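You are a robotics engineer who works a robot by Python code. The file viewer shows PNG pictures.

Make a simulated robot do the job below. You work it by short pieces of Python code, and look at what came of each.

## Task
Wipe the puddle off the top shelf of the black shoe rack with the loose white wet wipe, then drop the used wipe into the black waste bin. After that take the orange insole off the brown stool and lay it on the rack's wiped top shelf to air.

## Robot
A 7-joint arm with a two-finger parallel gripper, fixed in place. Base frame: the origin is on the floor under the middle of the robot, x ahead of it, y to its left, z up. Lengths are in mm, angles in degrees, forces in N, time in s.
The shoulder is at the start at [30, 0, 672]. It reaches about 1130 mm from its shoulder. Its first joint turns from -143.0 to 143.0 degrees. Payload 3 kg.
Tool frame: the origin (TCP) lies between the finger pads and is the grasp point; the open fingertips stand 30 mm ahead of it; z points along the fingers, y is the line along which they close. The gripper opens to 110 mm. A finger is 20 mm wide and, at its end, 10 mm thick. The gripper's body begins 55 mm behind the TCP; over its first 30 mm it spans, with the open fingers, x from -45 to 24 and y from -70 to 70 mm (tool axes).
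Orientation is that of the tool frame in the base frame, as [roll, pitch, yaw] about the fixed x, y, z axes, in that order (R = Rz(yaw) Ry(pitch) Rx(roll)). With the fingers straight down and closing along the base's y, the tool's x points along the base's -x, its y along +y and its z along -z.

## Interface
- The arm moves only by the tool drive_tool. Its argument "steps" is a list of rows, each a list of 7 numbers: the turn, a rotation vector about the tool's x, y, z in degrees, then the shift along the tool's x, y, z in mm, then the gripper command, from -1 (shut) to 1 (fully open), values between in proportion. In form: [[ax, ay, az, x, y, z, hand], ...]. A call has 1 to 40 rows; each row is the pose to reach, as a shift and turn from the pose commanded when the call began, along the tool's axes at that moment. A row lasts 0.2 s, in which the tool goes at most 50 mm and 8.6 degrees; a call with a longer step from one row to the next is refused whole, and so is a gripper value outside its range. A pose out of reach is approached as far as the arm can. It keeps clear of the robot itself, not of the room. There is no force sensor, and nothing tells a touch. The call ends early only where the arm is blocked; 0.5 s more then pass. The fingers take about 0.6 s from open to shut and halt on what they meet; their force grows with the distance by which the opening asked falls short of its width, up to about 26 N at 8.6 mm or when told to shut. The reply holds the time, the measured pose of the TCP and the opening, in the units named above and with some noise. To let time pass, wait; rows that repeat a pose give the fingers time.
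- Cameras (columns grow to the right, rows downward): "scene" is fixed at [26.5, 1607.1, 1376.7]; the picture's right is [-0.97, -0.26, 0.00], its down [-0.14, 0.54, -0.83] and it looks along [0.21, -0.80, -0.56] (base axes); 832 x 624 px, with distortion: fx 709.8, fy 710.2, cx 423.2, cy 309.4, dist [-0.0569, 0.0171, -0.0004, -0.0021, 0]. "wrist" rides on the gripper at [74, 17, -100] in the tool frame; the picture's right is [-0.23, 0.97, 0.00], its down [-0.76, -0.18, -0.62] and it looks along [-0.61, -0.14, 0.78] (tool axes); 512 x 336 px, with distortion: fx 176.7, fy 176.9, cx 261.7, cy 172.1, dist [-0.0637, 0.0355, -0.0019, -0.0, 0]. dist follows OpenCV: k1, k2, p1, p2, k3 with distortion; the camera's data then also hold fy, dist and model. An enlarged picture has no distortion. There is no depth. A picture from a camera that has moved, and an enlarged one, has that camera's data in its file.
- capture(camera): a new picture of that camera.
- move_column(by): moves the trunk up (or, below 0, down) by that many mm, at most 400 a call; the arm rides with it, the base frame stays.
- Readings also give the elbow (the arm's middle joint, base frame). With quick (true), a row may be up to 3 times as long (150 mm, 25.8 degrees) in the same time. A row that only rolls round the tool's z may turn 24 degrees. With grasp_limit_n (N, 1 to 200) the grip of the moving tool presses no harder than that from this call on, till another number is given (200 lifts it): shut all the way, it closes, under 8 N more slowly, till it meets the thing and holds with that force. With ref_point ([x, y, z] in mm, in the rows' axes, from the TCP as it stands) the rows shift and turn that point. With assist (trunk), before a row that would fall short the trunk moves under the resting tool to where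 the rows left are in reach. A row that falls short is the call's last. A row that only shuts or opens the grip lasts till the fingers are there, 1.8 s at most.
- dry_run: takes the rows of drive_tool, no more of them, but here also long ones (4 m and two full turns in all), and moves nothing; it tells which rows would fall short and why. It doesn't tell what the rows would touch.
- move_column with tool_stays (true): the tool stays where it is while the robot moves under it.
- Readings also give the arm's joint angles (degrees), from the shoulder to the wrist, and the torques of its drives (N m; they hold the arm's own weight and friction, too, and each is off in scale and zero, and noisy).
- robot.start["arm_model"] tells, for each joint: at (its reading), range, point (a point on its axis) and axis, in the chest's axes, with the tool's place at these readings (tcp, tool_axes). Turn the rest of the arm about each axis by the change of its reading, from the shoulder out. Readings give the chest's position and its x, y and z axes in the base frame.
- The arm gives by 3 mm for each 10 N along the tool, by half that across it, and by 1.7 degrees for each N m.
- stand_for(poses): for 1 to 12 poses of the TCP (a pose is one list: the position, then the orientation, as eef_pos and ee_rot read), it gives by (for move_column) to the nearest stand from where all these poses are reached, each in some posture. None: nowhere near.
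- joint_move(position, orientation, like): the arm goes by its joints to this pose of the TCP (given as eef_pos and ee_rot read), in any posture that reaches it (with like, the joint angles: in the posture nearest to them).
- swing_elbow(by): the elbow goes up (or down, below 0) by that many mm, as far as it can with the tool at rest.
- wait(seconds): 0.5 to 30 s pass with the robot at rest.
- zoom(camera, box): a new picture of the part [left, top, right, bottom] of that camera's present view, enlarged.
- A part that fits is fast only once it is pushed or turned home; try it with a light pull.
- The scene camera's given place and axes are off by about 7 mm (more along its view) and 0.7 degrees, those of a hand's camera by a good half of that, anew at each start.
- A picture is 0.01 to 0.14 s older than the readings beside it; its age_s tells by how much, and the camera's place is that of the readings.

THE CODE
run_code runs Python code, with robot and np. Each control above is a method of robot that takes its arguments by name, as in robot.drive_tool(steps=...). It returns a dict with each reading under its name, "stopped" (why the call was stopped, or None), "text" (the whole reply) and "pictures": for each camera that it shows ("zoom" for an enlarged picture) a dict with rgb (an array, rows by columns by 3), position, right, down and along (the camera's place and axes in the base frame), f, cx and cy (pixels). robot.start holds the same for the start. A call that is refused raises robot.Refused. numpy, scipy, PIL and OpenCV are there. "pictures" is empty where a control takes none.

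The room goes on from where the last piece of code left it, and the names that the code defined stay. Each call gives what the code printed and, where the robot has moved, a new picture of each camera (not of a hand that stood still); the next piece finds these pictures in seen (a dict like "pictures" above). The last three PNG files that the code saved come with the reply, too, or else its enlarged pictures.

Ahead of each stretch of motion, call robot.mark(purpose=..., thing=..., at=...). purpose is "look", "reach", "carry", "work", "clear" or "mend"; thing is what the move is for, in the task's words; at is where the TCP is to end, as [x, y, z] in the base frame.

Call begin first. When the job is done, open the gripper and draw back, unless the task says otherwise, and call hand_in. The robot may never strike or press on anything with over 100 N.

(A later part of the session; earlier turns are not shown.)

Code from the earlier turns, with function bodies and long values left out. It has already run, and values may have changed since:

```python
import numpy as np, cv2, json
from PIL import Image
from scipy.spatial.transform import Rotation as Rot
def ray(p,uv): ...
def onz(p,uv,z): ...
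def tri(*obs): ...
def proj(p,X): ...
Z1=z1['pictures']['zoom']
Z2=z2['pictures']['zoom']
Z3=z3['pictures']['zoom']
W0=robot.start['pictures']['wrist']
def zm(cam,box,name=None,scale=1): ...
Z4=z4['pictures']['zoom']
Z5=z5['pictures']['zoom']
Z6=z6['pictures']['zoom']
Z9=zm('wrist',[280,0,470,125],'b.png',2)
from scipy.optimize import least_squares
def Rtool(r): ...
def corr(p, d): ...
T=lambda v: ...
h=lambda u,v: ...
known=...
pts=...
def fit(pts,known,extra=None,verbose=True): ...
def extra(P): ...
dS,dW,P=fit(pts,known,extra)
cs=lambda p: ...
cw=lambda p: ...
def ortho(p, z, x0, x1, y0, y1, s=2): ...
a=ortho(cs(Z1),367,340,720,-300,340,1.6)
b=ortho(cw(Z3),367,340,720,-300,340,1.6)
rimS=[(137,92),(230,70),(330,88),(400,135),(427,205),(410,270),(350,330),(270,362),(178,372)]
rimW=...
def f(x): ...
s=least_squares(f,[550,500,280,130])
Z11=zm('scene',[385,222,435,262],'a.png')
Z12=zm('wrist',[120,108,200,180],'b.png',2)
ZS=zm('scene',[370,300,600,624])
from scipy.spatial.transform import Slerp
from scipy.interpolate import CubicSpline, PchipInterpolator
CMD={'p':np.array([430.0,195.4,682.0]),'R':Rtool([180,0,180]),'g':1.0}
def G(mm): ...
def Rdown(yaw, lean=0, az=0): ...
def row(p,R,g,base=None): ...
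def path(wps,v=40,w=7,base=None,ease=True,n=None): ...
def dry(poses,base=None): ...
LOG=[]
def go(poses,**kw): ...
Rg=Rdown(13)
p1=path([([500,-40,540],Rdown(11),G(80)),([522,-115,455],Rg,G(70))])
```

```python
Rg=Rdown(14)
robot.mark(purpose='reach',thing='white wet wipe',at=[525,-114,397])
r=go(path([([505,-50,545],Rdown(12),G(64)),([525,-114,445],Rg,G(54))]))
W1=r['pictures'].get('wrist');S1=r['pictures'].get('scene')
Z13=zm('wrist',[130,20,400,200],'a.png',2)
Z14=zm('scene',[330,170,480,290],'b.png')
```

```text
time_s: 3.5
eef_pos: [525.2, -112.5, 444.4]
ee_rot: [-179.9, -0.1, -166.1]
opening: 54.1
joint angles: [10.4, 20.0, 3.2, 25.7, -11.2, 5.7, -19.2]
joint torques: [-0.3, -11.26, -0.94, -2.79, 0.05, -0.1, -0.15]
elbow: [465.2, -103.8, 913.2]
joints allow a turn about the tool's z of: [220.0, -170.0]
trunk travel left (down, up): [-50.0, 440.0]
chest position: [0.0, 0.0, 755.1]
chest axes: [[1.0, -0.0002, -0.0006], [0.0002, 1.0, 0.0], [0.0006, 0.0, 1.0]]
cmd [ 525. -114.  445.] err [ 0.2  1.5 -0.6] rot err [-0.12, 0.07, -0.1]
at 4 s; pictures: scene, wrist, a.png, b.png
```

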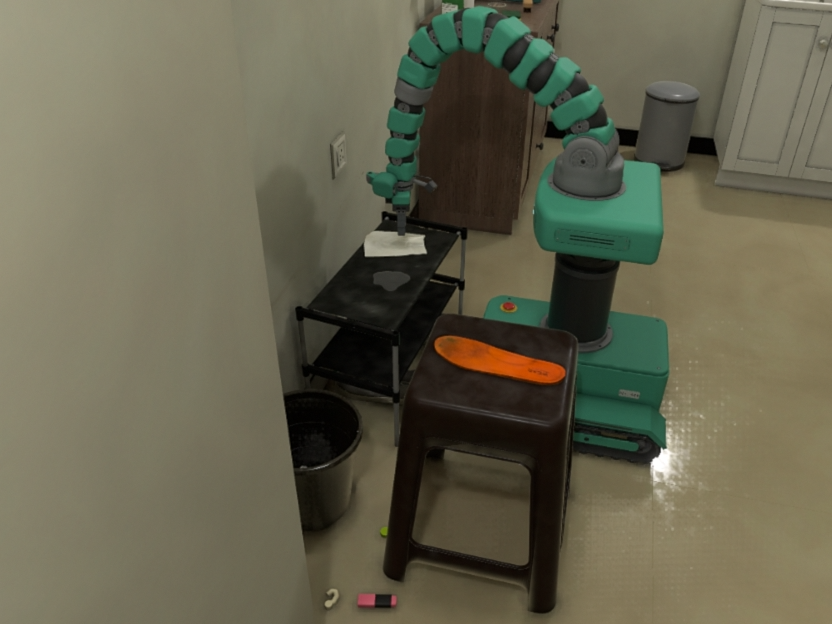

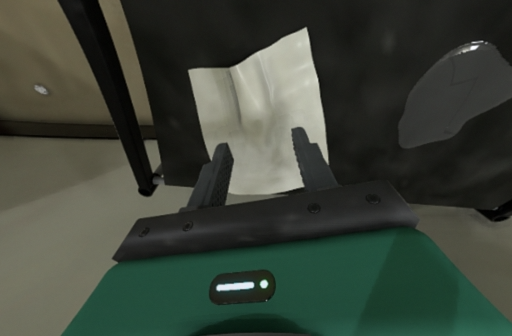

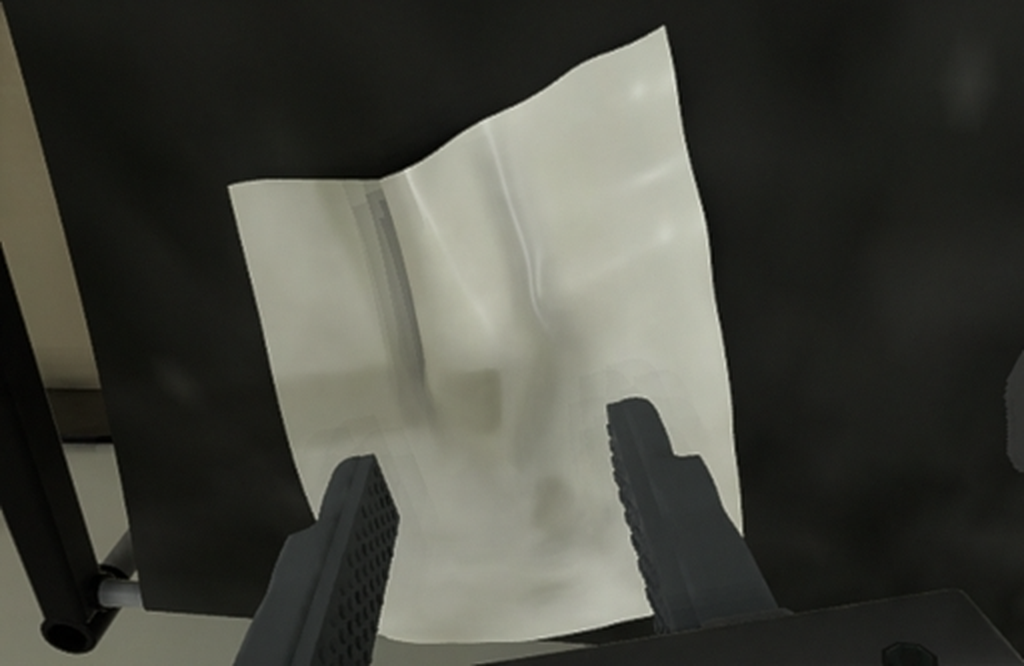

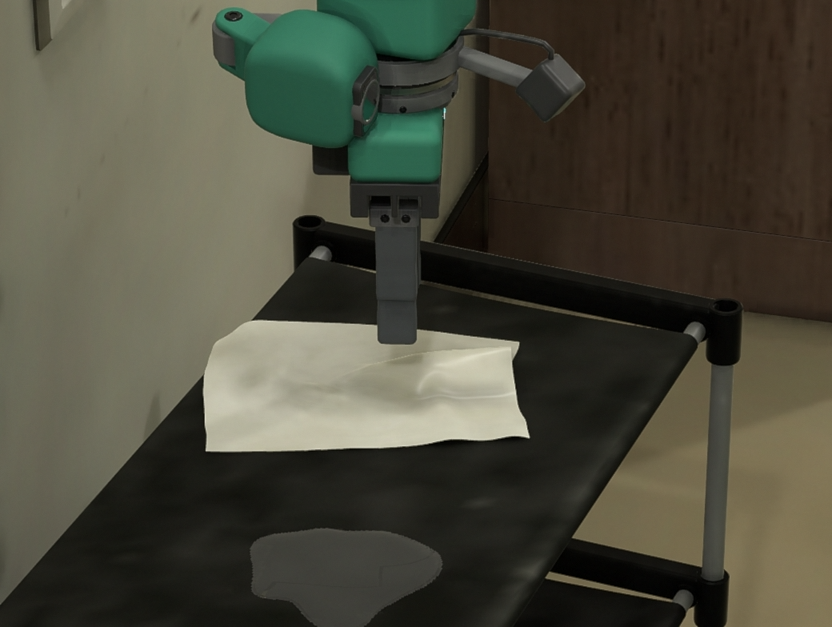

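```python
r1=LOG[-1][1];t1=np.array(r1['eef_pos']);R1=Rtool(r1['ee_rot'])
T1=lambda v:t1+R1@np.array(v,float)
known+= [('s',Z14,(397,344),2.5,T1([0,37,30])),('w',Z13,h(374,453),3,T1([10,-27,30])),('w',Z13,h(400,516),3,T1([-10,-27,30])),('w',Z13,h(607,402),3,T1([10,27,30]))]
pts['w1'].append(('w',Z13,h(228,185),1));pts['w2'].append(('w',Z13,h(665,25),1))
pts['pWm'].append(('w',Z13,h(65,636),1));pts['fWm'].append(('w',Z13,h(144,609),1.5))
dS,dW,P=fit(pts,known,extra)
a=ortho(cs(Z1),367,400,680,-230,160,2);b=ortho(cw(W1),367,400,680,-230,160,2)
Image.fromarray(np.vstack([a,b])).save('a.png')
```

```text
s [-0.68, 0.65, -0.24, -1.76, 3.05, 4.98] w [-0.22, 0.17, -0.09, -0.22, 2.2, -3.09] cost 6.940253780012139
hook [428.1 807.4  11.2] [3.5 3.  2.5]
cap [366.2 594.4  10.3] [3.1 2.7 2.4]
foot [421.3 313.1  -0.1] [2.3 2.2 1.8]
pNp [420.3 312.9 375.1] [1.4 1.4 1.3]
pWp [679.7 277.  374.9] [1.9 1.7 1.4]
pNm [ 369.1 -240.4  375. ] [1.6 3.8 1.5]
pWm [ 627.8 -277.3  374.7] [1.6 1.7 1.4]
w1 [ 475.5 -179.5  367.7] [0.8 1.1 1.7]
w2 [443.6 -77.3 367.5] [0.8 0.8 1.2]
fWp [667.  262.  367.2] [2.  1.7 1.8]
fWm [ 619.4 -247.7  367.2] [1.6 1.9 1.8]
pud1 [485.5 132.8 367.1] [2.1 2.8 2.3]
[-1.1  1.1 -0.4 -0.4  0.6  0.6 -0.6  0.5 -0.2 -0.1  0.7 -1.  -0.7 -0.3
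 -0.1 -0.2 -0.3 -0.3  0.1  0.3  0.1 -0.1  0.   0.7  0.3  0.2  0.1 -0.8
  0.3  0.  -0.5 -0.4 -0.1 -0.1  0.1 -0.1 -0.  -0.1  0.1 -0.   0.2 -0.1
 -0.  -0.6  0.   0.4 -0.2  0.4  0.3  0.2  0.1  0.6 -0.   0.3 -0.5  0.5
  0.7 -0.1 -0.5  0.6  0.3  0.4 -0.1 -0.1  0.3  0.1 -0.1 -0.2 -0.3  0.1
 -0.2 -0.1  0.  -0.1  0.1  0.2 -0.1  0.1 -0.3 -0.6  0.1 -0.5  0.  -0.2
  0.4  0.1  0.2  0.4  0.3 -0.   0.1 -0.3 -0.1 -0.4 -0.6  0.1 -0.   0.5
  0.1]
Traceback (most recent call last):
  File "code10", line 8, in <module>
    a=ortho(cs(Z1),367,400,680,-230,160,2);b=ortho(cw(W1),367,400,680,-230,160,2)
                                                   ~~^^^^
  File "code6", line 2, in <lambda>
    cs=lambda p:corr(p,dS); cw=lambda p:corr(p,dW)
                                        ~~~~^^^^^^
  File "code5", line 6, in corr
    A=np.stack([p['right'],p['down'],p['along']],1)
                ~^^^^^^^^^
TypeError: 'NoneType' object is not subscriptable
at 4 s; pictures: none, as the robot has not moved
```

```python
W1=seen['wrist'];S1=seen['scene']
ps=[([525.5,-114,z],Rg,G(54)) for z in (432,414,403,398.5,397)]
r=go(ps)
Z15=zm('wrist',[150,50,380,220],'a.png',2)
Z16=zm('scene',[350,200,450,280],'b.png')
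```

```text
time_s: 4.7
eef_pos: [523.4, -113.6, 399.6]
ee_rot: [180.0, -0.1, -166.1]
opening: 54.1
joint angles: [10.2, 22.2, 3.4, 24.8, -11.3, 4.7, -19.4]
joint torques: [-0.59, -3.36, -0.95, 2.9, 0.16, -0.38, -0.12]
elbow: [474.9, -108.5, 870.0]
joints allow a turn about the tool's z of: [220.0, -170.0]
trunk travel left (down, up): [-50.0, 440.0]
chest position: [-0.3, 0.0, 755.2]
chest axes: [[1.0, -0.0001, -0.0002], [0.0001, 1.0, 0.0], [0.0002, 0.0, 1.0]]
cmd [ 525.5 -114.   397. ] err [-2.1  0.4  2.6] rot err [-0.02, 0.1, -0.1]
at 5 s; pictures: scene, wrist, a.png, b.png
```

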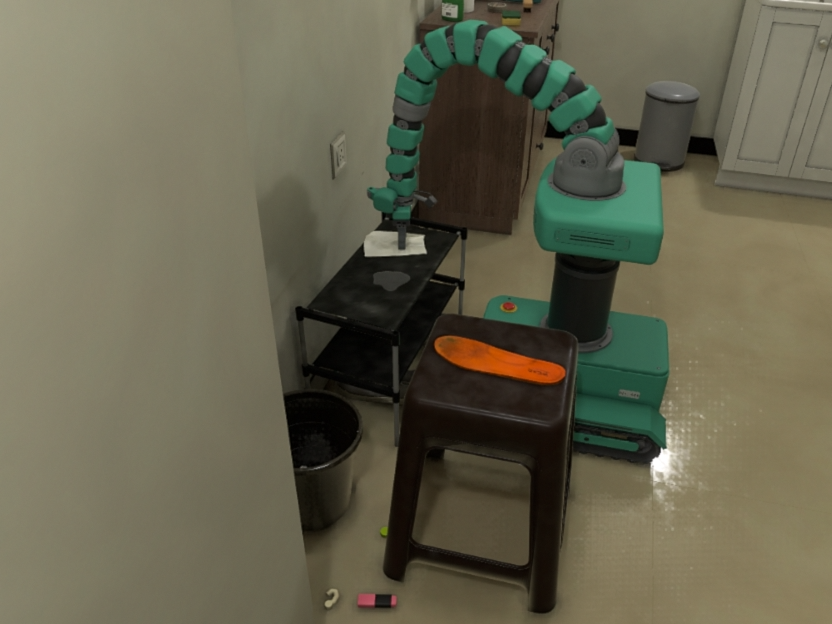

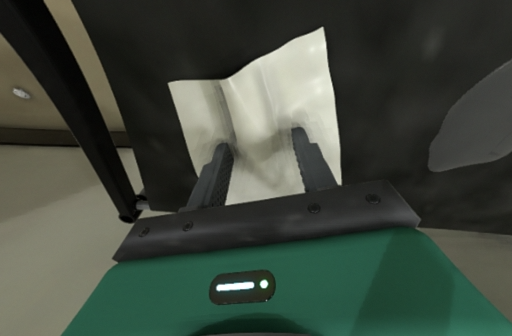

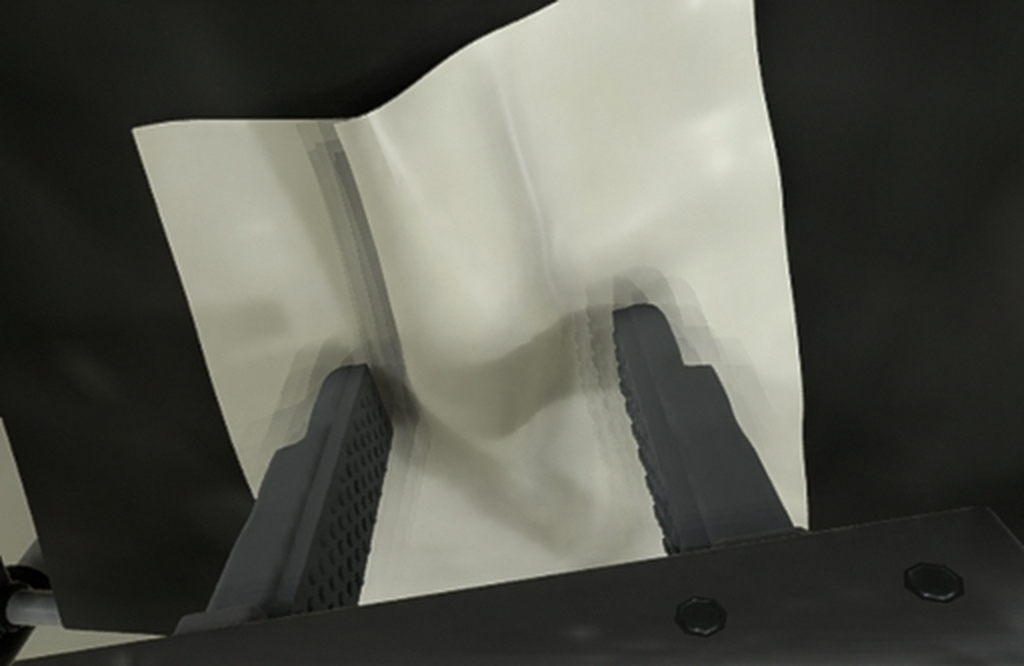

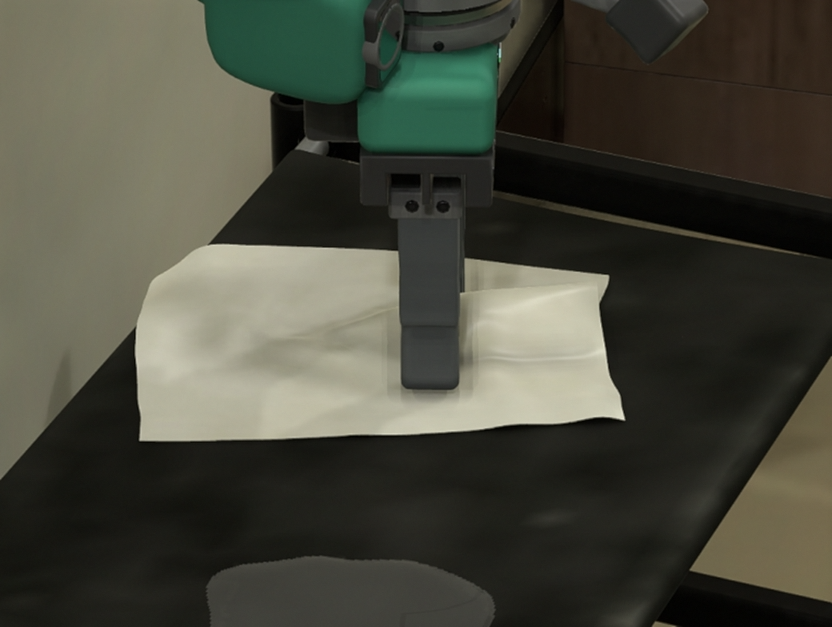

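```python
ps=[([525,-114,398.3],Rg,G(36)),([525,-114,398.6],Rg,G(18)),([525,-114,398.8],Rg,-1),([525,-114,398.8],Rg,-1)]
r=go(ps)
Z15=zm('wrist',[150,50,380,220],'a.png',2)
Z16=zm('scene',[350,200,450,280],'b.png')
```

```text
time_s: 6.6
eef_pos: [523.8, -113.8, 399.6]
ee_rot: [180.0, -0.2, -166.1]
opening: 2.0
joint angles: [10.2, 22.2, 3.5, 24.8, -11.3, 4.8, -19.4]
joint torques: [0.13, -9.06, -0.46, -1.49, 0.1, -0.38, -0.11]
elbow: [474.9, -108.5, 870.0]
joints allow a turn about the tool's z of: [220.0, -170.0]
trunk travel left (down, up): [-50.0, 440.0]
chest position: [-0.1, 0.0, 755.1]
chest axes: [[1.0, -0.0001, -0.0006], [0.0001, 1.0, 0.0], [0.0006, 0.0, 1.0]]
cmd [ 525.  -114.   398.8] err [-1.2  0.2  0.8] rot err [-0.05, 0.19, -0.1]
at 7 s; pictures: scene, wrist, a.png, b.png
```

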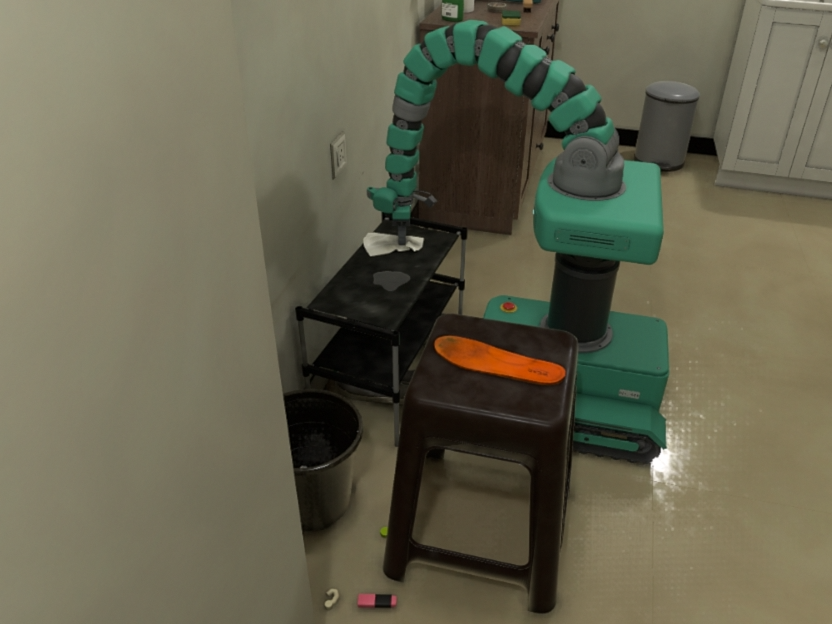

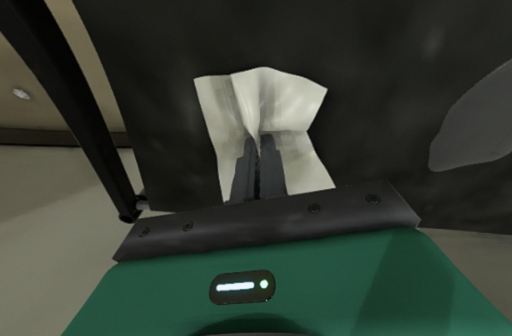

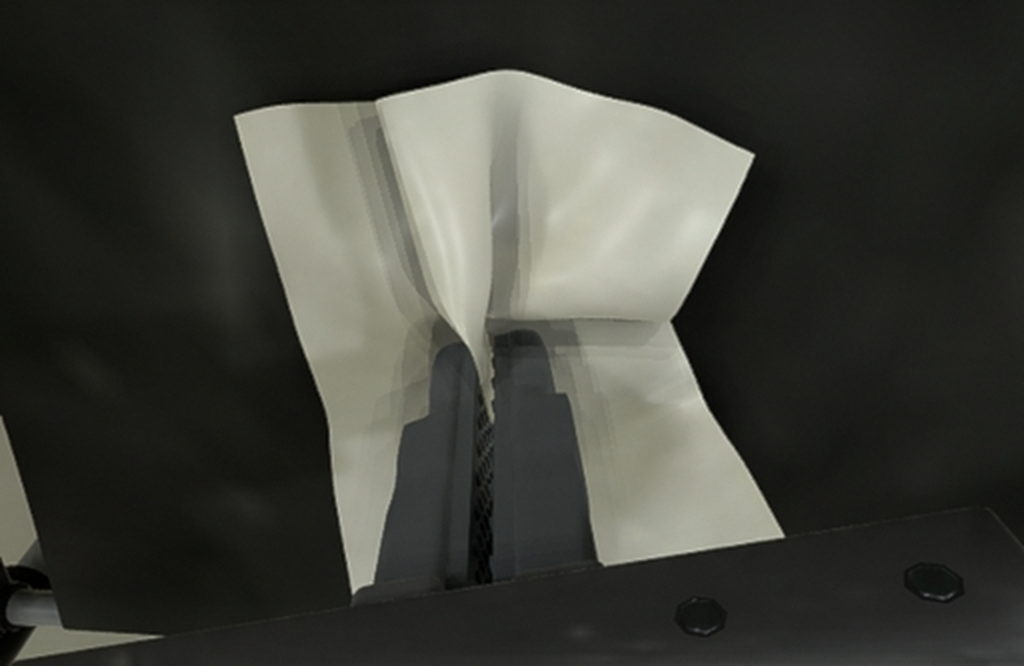

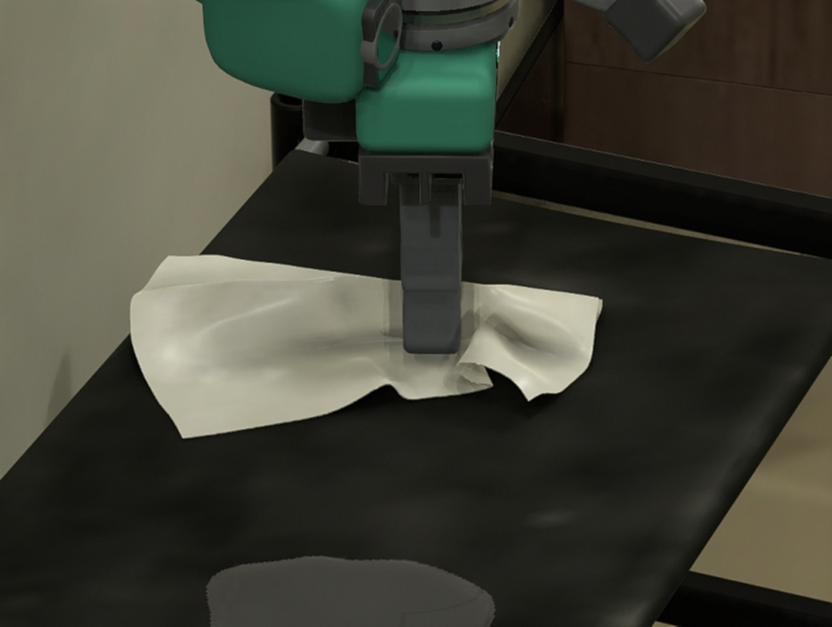

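```python
robot.mark(purpose='work',thing='puddle on the top shelf, with the wet wipe',at=[498,165,399])
Rw=Rdown(0)
ps=path([([512,-70,401.5],Rdown(9),-1),([497,-5,400],Rdown(2),-1),([494,30,399.2],Rw,-1),([496,100,399.2],Rw,-1),([499,165,399.2],Rw,-1)],v=15)
print(len(ps))
r=go(ps)
Z15=zm('wrist',[60,20,400,230],'a.png',2)
Z16=zm('scene',[300,205,480,345],'b.png')
```

```text
21
time_s: 11.2
eef_pos: [498.8, 165.0, 399.3]
ee_rot: [-179.9, -0.1, -179.9]
opening: 2.0
joint angles: [-16.7, 22.0, -3.5, 25.5, 13.2, 4.2, 10.1]
joint torques: [-0.29, -11.04, -0.61, -2.11, 0.04, -0.16, -0.15]
elbow: [456.9, 156.2, 870.7]
joints allow a turn about the tool's z of: [180.0, -220.0]
trunk travel left (down, up): [-50.0, 440.0]
chest position: [0.0, 0.0, 755.1]
chest axes: [[1.0, 0.0, -0.0006], [0.0, 1.0, 0.0], [0.0006, 0.0, 1.0]]
cmd [499.  165.  399.2] err [-0.2  0.   0.1] rot err [-0.1, 0.1, 0.1]
at 11 s; pictures: scene, wrist, a.png, b.png
```

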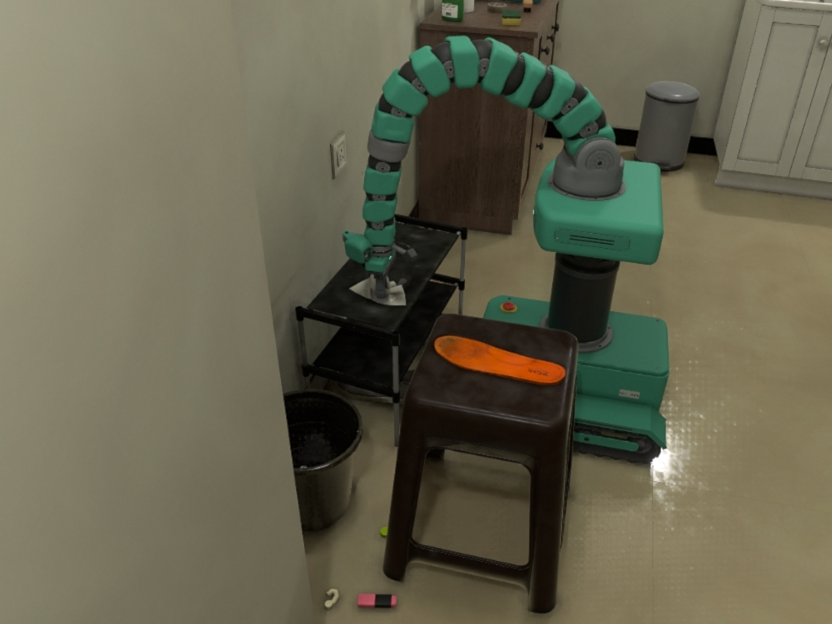

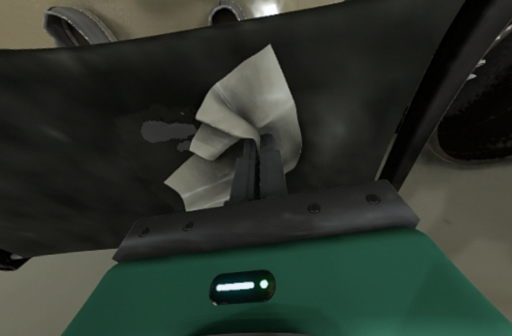

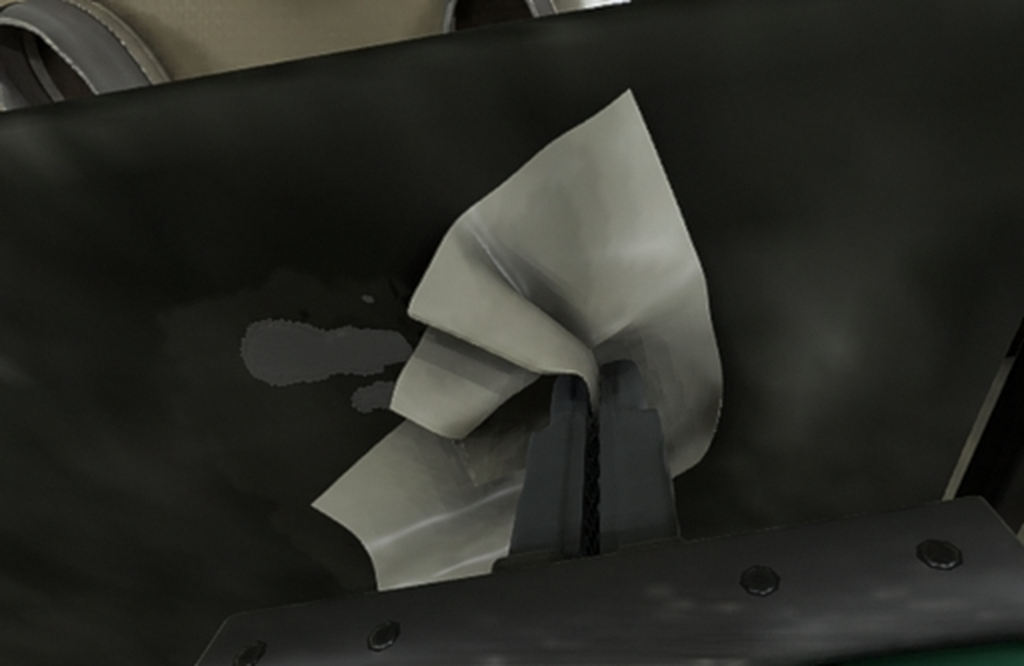

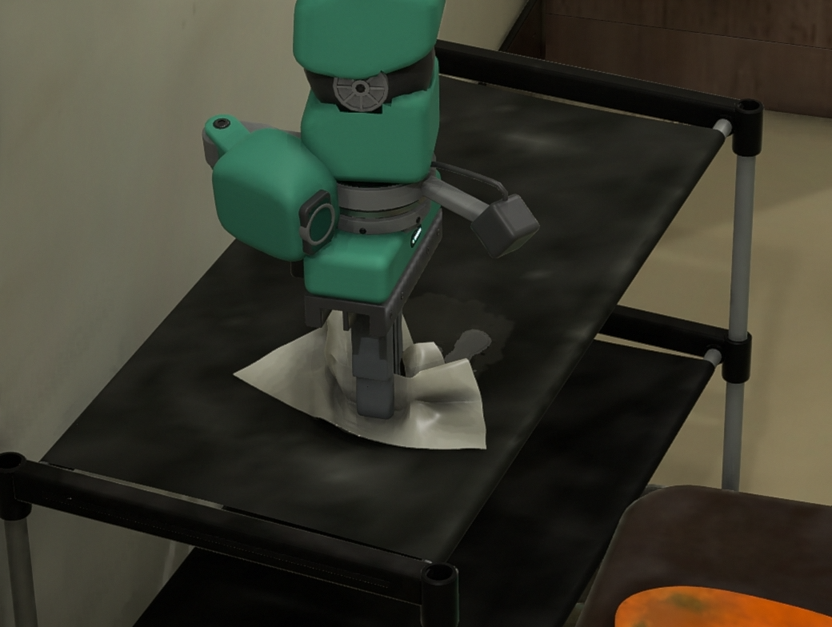

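```python
def enh(p,g=3):
    q=dict(p);q['rgb']=np.clip(p['rgb'].astype(float)*g,0,255).astype(np.uint8);return q
a=ortho(cs(enh(Z16,2)),368,400,640,-40,260,2.5);b=ortho(cw(enh(Z15,2)),368,400,640,-40,260,2.5)
Image.fromarray(np.hstack([a,b])).save('a.png')
print([onz(cs(Z16),uv,375) for uv in [(748,104),(439,570),(12,458)]])
```

```text
[array([ 370.2, -241.1,  375. ]), array([421.3, 312.6, 375. ]), array([678.6, 274.6, 375. ])]
at 11 s; pictures: a.png
```

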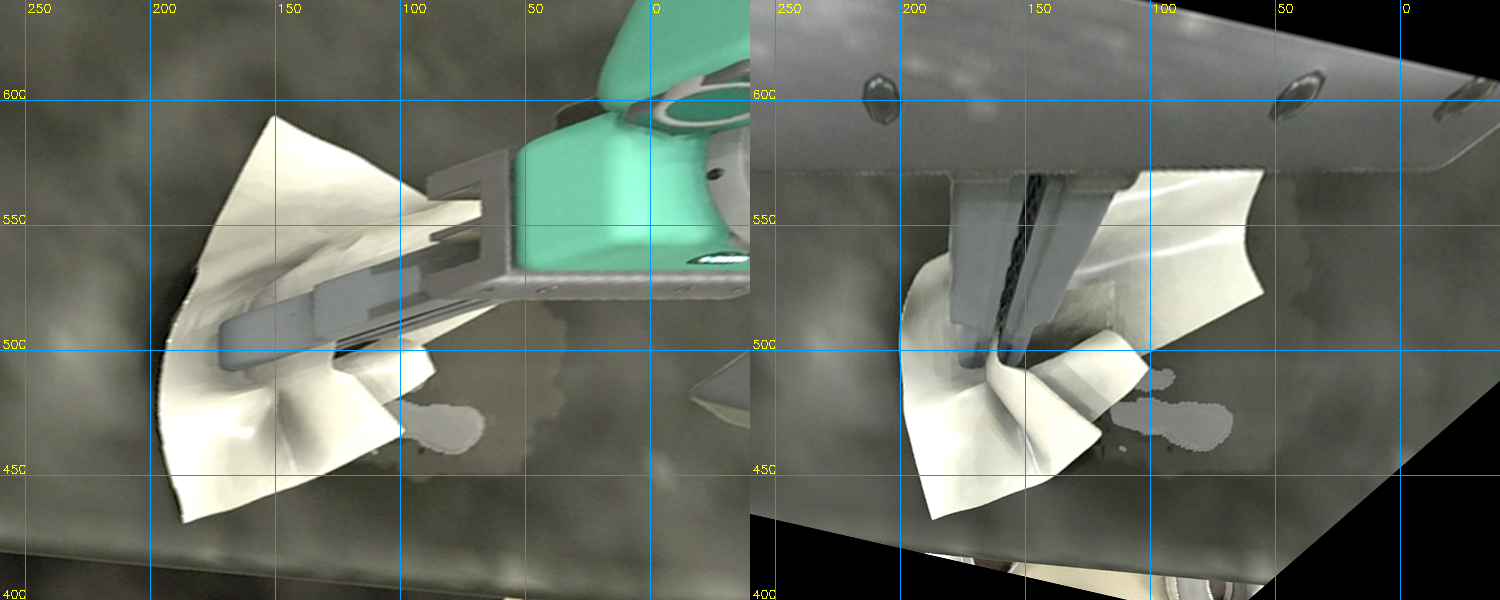

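```python
robot.mark(purpose='work',thing='puddle on the top shelf, with the wet wipe',at=[468,-10,399])
ps=path([([480,162,399.1],Rw,-1),([472,135,399.0],Rw,-1),([469,60,399.0],Rw,-1),([468,-10,399.1],Rw,-1)],v=14)
print(len(ps))
r=go(ps)
Z15=zm('wrist',[150,20,490,230],'a.png',2)
Z16=zm('scene',[330,225,450,315],'b.png')
a=ortho(cs(enh(Z16,2)),368,400,640,-60,240,2.5);b=ortho(cw(enh(Z15,2)),368,400,640,-60,240,2.5)
Image.fromarray(np.hstack([a,b])).save('c.png')
```

```text
16
time_s: 14.8
eef_pos: [467.8, -10.1, 399.9]
ee_rot: [-180.0, -0.1, -179.9]
opening: 2.0
joint angles: [1.4, 20.9, 0.0, 29.1, 1.3, 0.3, -2.8]
joint torques: [-0.14, -10.66, -0.5, -0.75, 0.12, -0.21, -0.07]
elbow: [463.4, -11.8, 878.0]
joints allow a turn about the tool's z of: [250.0, -290.0]
trunk travel left (down, up): [-50.0, 440.0]
chest position: [0.0, 0.0, 755.1]
chest axes: [[1.0, 0.0, -0.0007], [0.0, 1.0, 0.0], [0.0007, 0.0, 1.0]]
cmd [468.  -10.  399.1] err [-0.2 -0.1  0.8] rot err [-0.0, 0.1, 0.1]
at 15 s; pictures: scene, wrist, a.png, b.png, c.png
```

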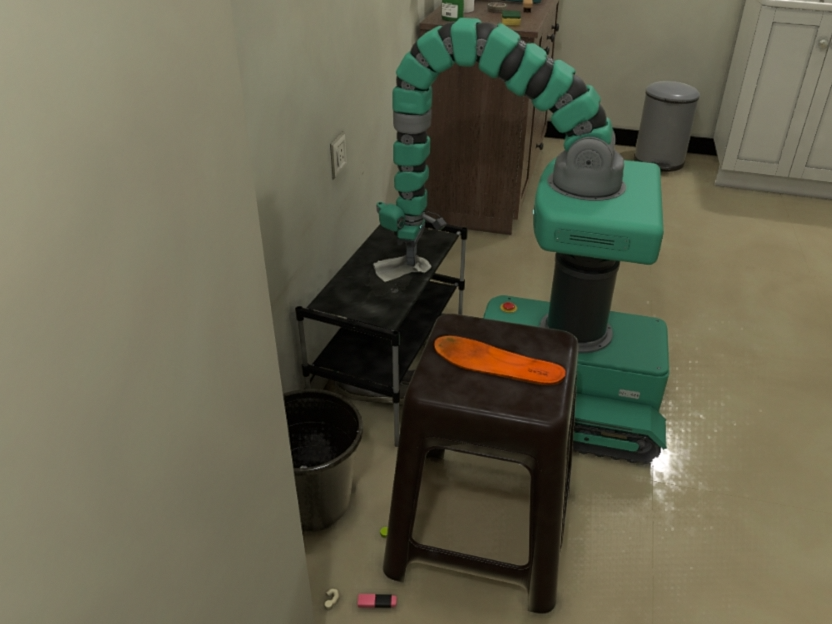

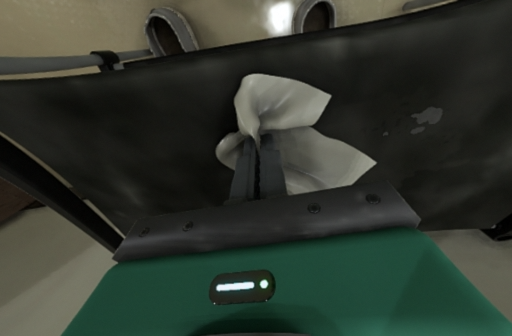

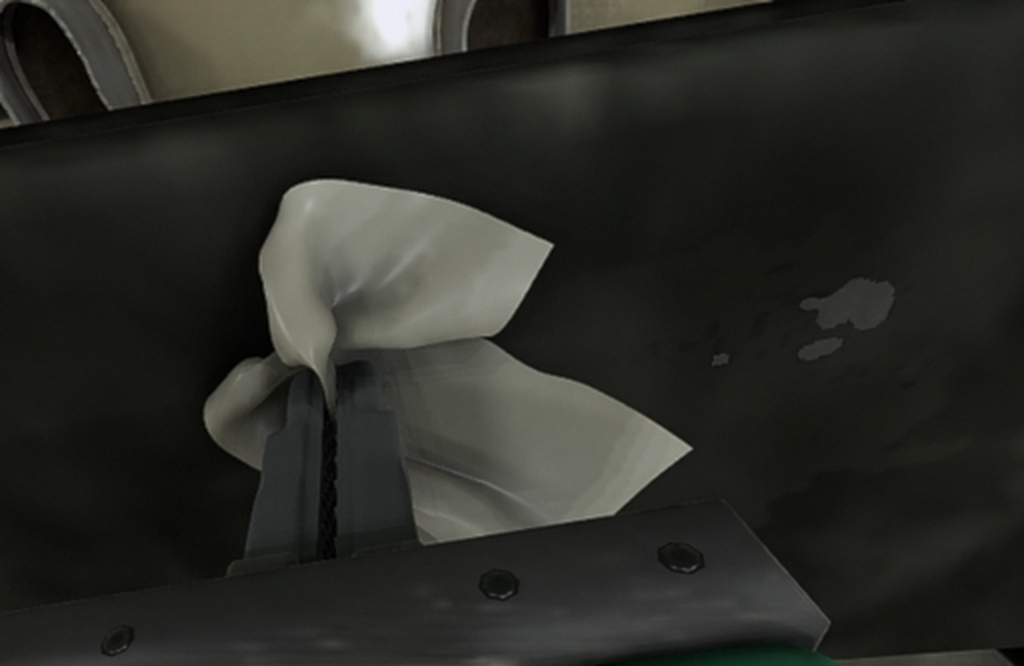

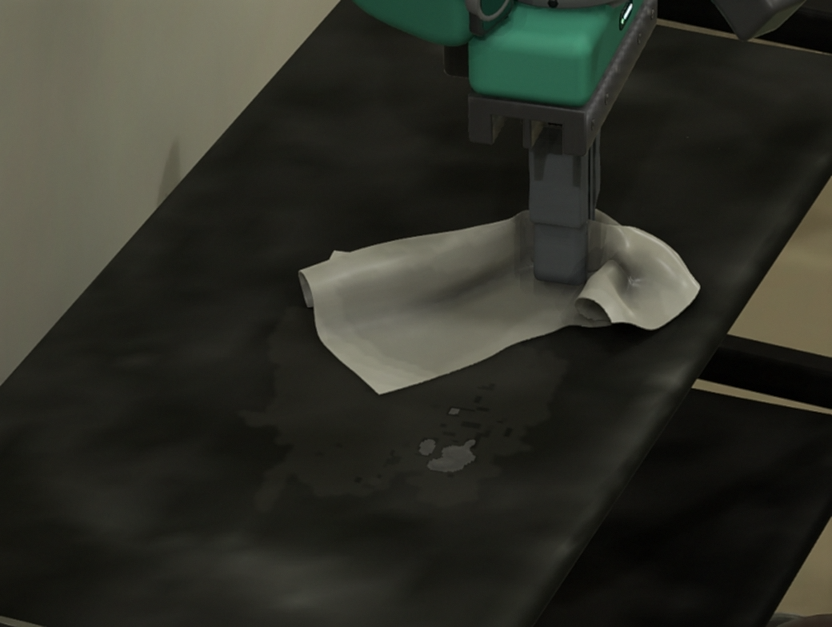

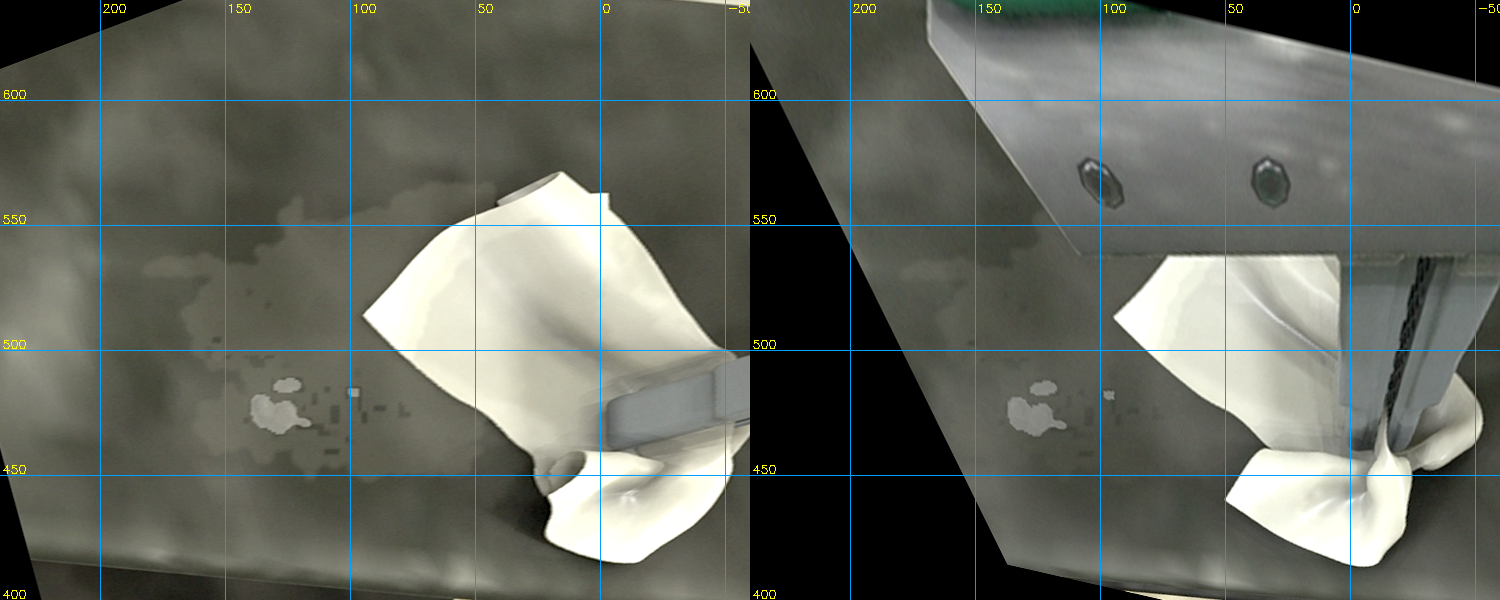

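```python
robot.mark(purpose='work',thing='puddle on the top shelf, with the wet wipe',at=[470,215,399])
xy=[(467,-3),(466,12),(465,30),(464,48),(464,64),(464,78),(464,90),(464,100),(464,109),(464,118),(464,127),(464,136),(464,145),(465,155),(466,167),(467,181),(468,196),(469,208),(470,215)]
ps=[([x,y,398.9],Rw,-1) for x,y in xy]
r=go(ps)
Z15=zm('wrist',[40,20,380,230],'a.png',2)
Z16=zm('scene',[330,235,450,325],'b.png')
a=ortho(cs(enh(Z16,2)),368,400,640,-40,260,2.5);b=ortho(cw(enh(Z15,2)),368,400,640,-40,260,2.5)
Image.fromarray(np.hstack([a,b])).save('c.png')
```

```text
time_s: 19.0
eef_pos: [470.7, 215.1, 399.5]
ee_rot: [-179.9, -0.1, -179.9]
opening: 2.0
joint angles: [-23.2, 21.8, -3.8, 25.9, 16.6, 3.7, 13.8]
joint torques: [-0.57, -11.88, -0.55, -3.33, 0.0, -0.09, -0.15]
elbow: [431.1, 204.9, 875.1]
joints allow a turn about the tool's z of: [180.0, -230.0]
trunk travel left (down, up): [-50.0, 440.0]
chest position: [0.0, 0.0, 755.1]
chest axes: [[1.0, 0.0, -0.0006], [0.0, 1.0, 0.0], [0.0006, 0.0, 1.0]]
cmd [470.  215.  398.9] err [0.7 0.1 0.6] rot err [-0.1, 0.1, 0.1]
at 19 s; pictures: scene, wrist, a.png, b.png, c.png
```

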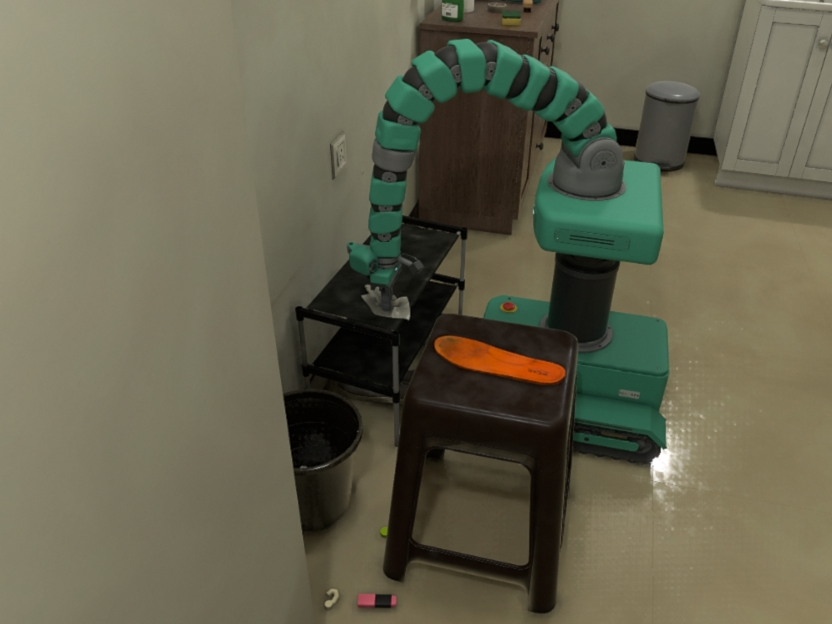

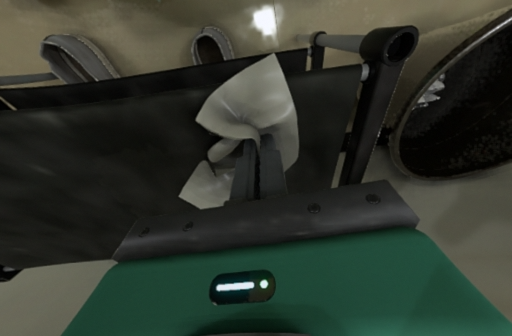

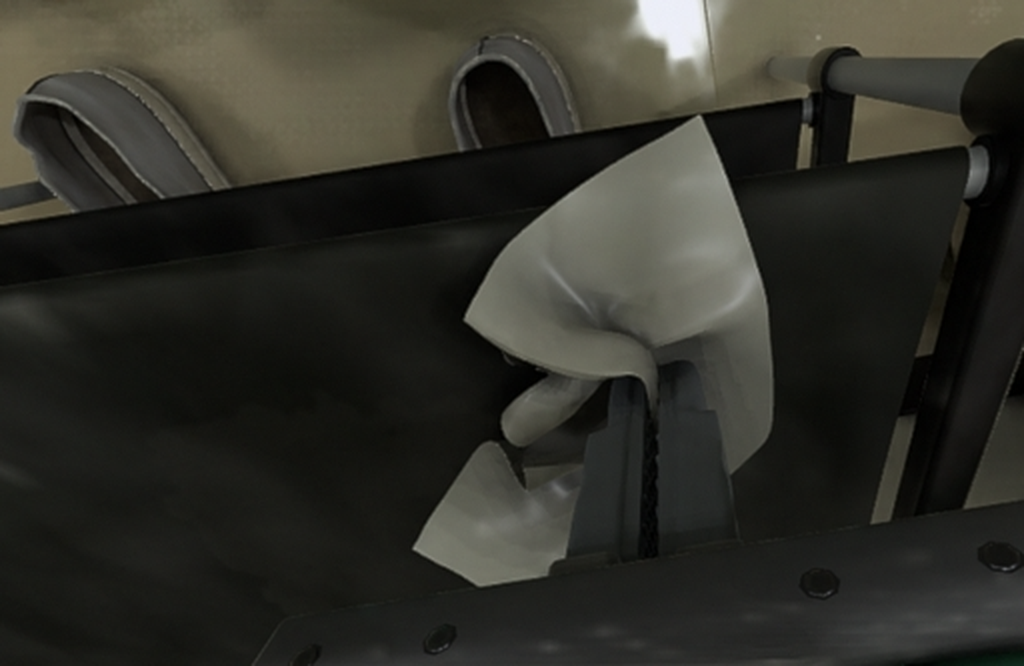

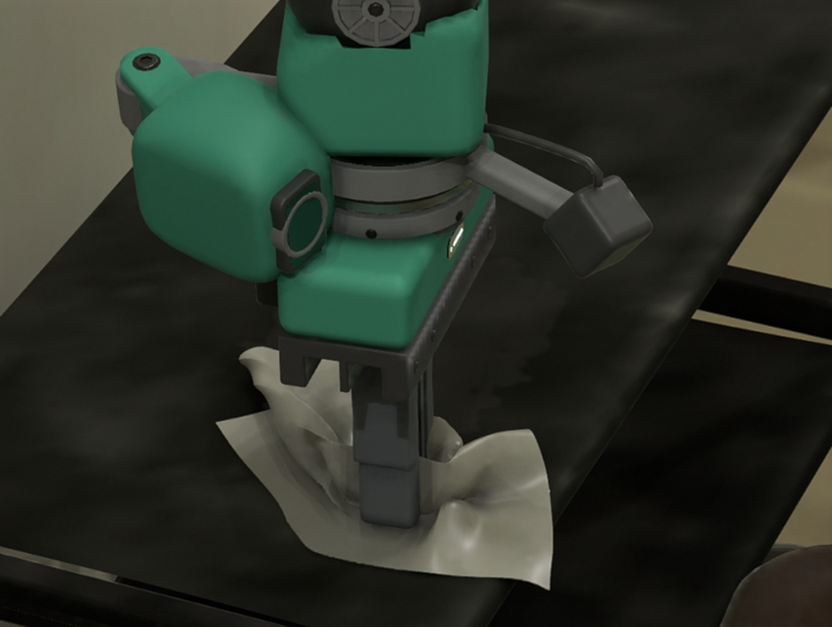

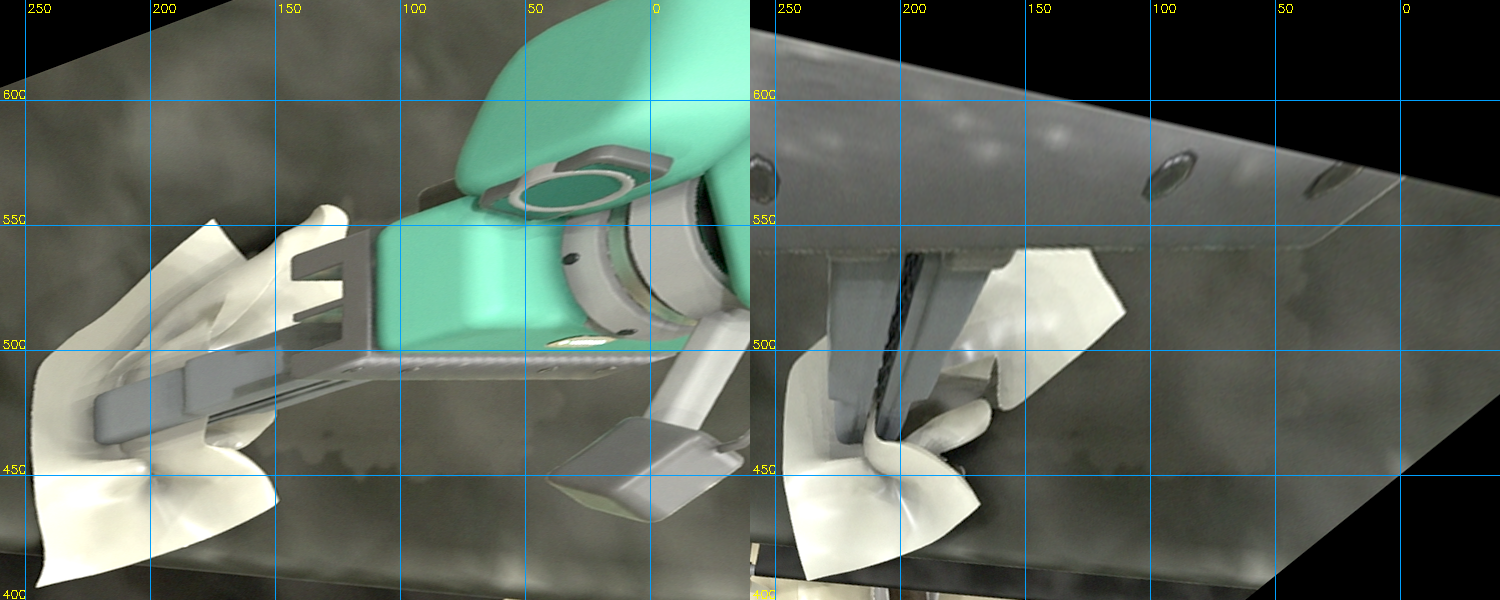

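```python
robot.mark(purpose='carry',thing='used wet wipe to the black waste bin',at=[555,540,420])
ps=path([([476,218,440],Rw,-1),([488,228,505],Rdown(3),-1),([505,275,550],Rdown(8,2,45),-1)],v=32)
print(len(ps),dry(ps))
r=go(ps)
Z15=zm('wrist',[40,20,380,230],'a.png',2)
Z16=zm('scene',[330,235,450,325],'b.png')
a=ortho(cs(enh(Z16,2)),368,400,640,-40,260,2.5);b=ortho(cw(enh(Z15,2)),368,400,640,-40,260,2.5)
Image.fromarray(np.hstack([a,b])).save('c.png')
```

```text
7 every row is in reach
time_s: 20.8
eef_pos: [503.3, 275.9, 550.4]
ee_rot: [178.7, 1.4, -172.1]
opening: 2.0
joint angles: [-25.0, 16.5, -6.0, 24.2, 15.6, 10.7, 13.2]
joint torques: [-0.15, -11.67, -0.21, -5.03, 0.07, 0.07, -0.17]
elbow: [392.1, 224.4, 995.2]
joints allow a turn about the tool's z of: [170.0, -210.0]
trunk travel left (down, up): [-50.0, 440.0]
chest position: [0.0, 0.0, 755.1]
chest axes: [[1.0, 0.0, -0.0006], [0.0, 1.0, -0.0001], [0.0006, 0.0001, 1.0]]
cmd [505. 275. 550.] err [-1.7  0.9  0.4] rot err [0.07, 0.21, -0.08]
at 22 s; pictures: scene, wrist, a.png, b.png, c.png
```

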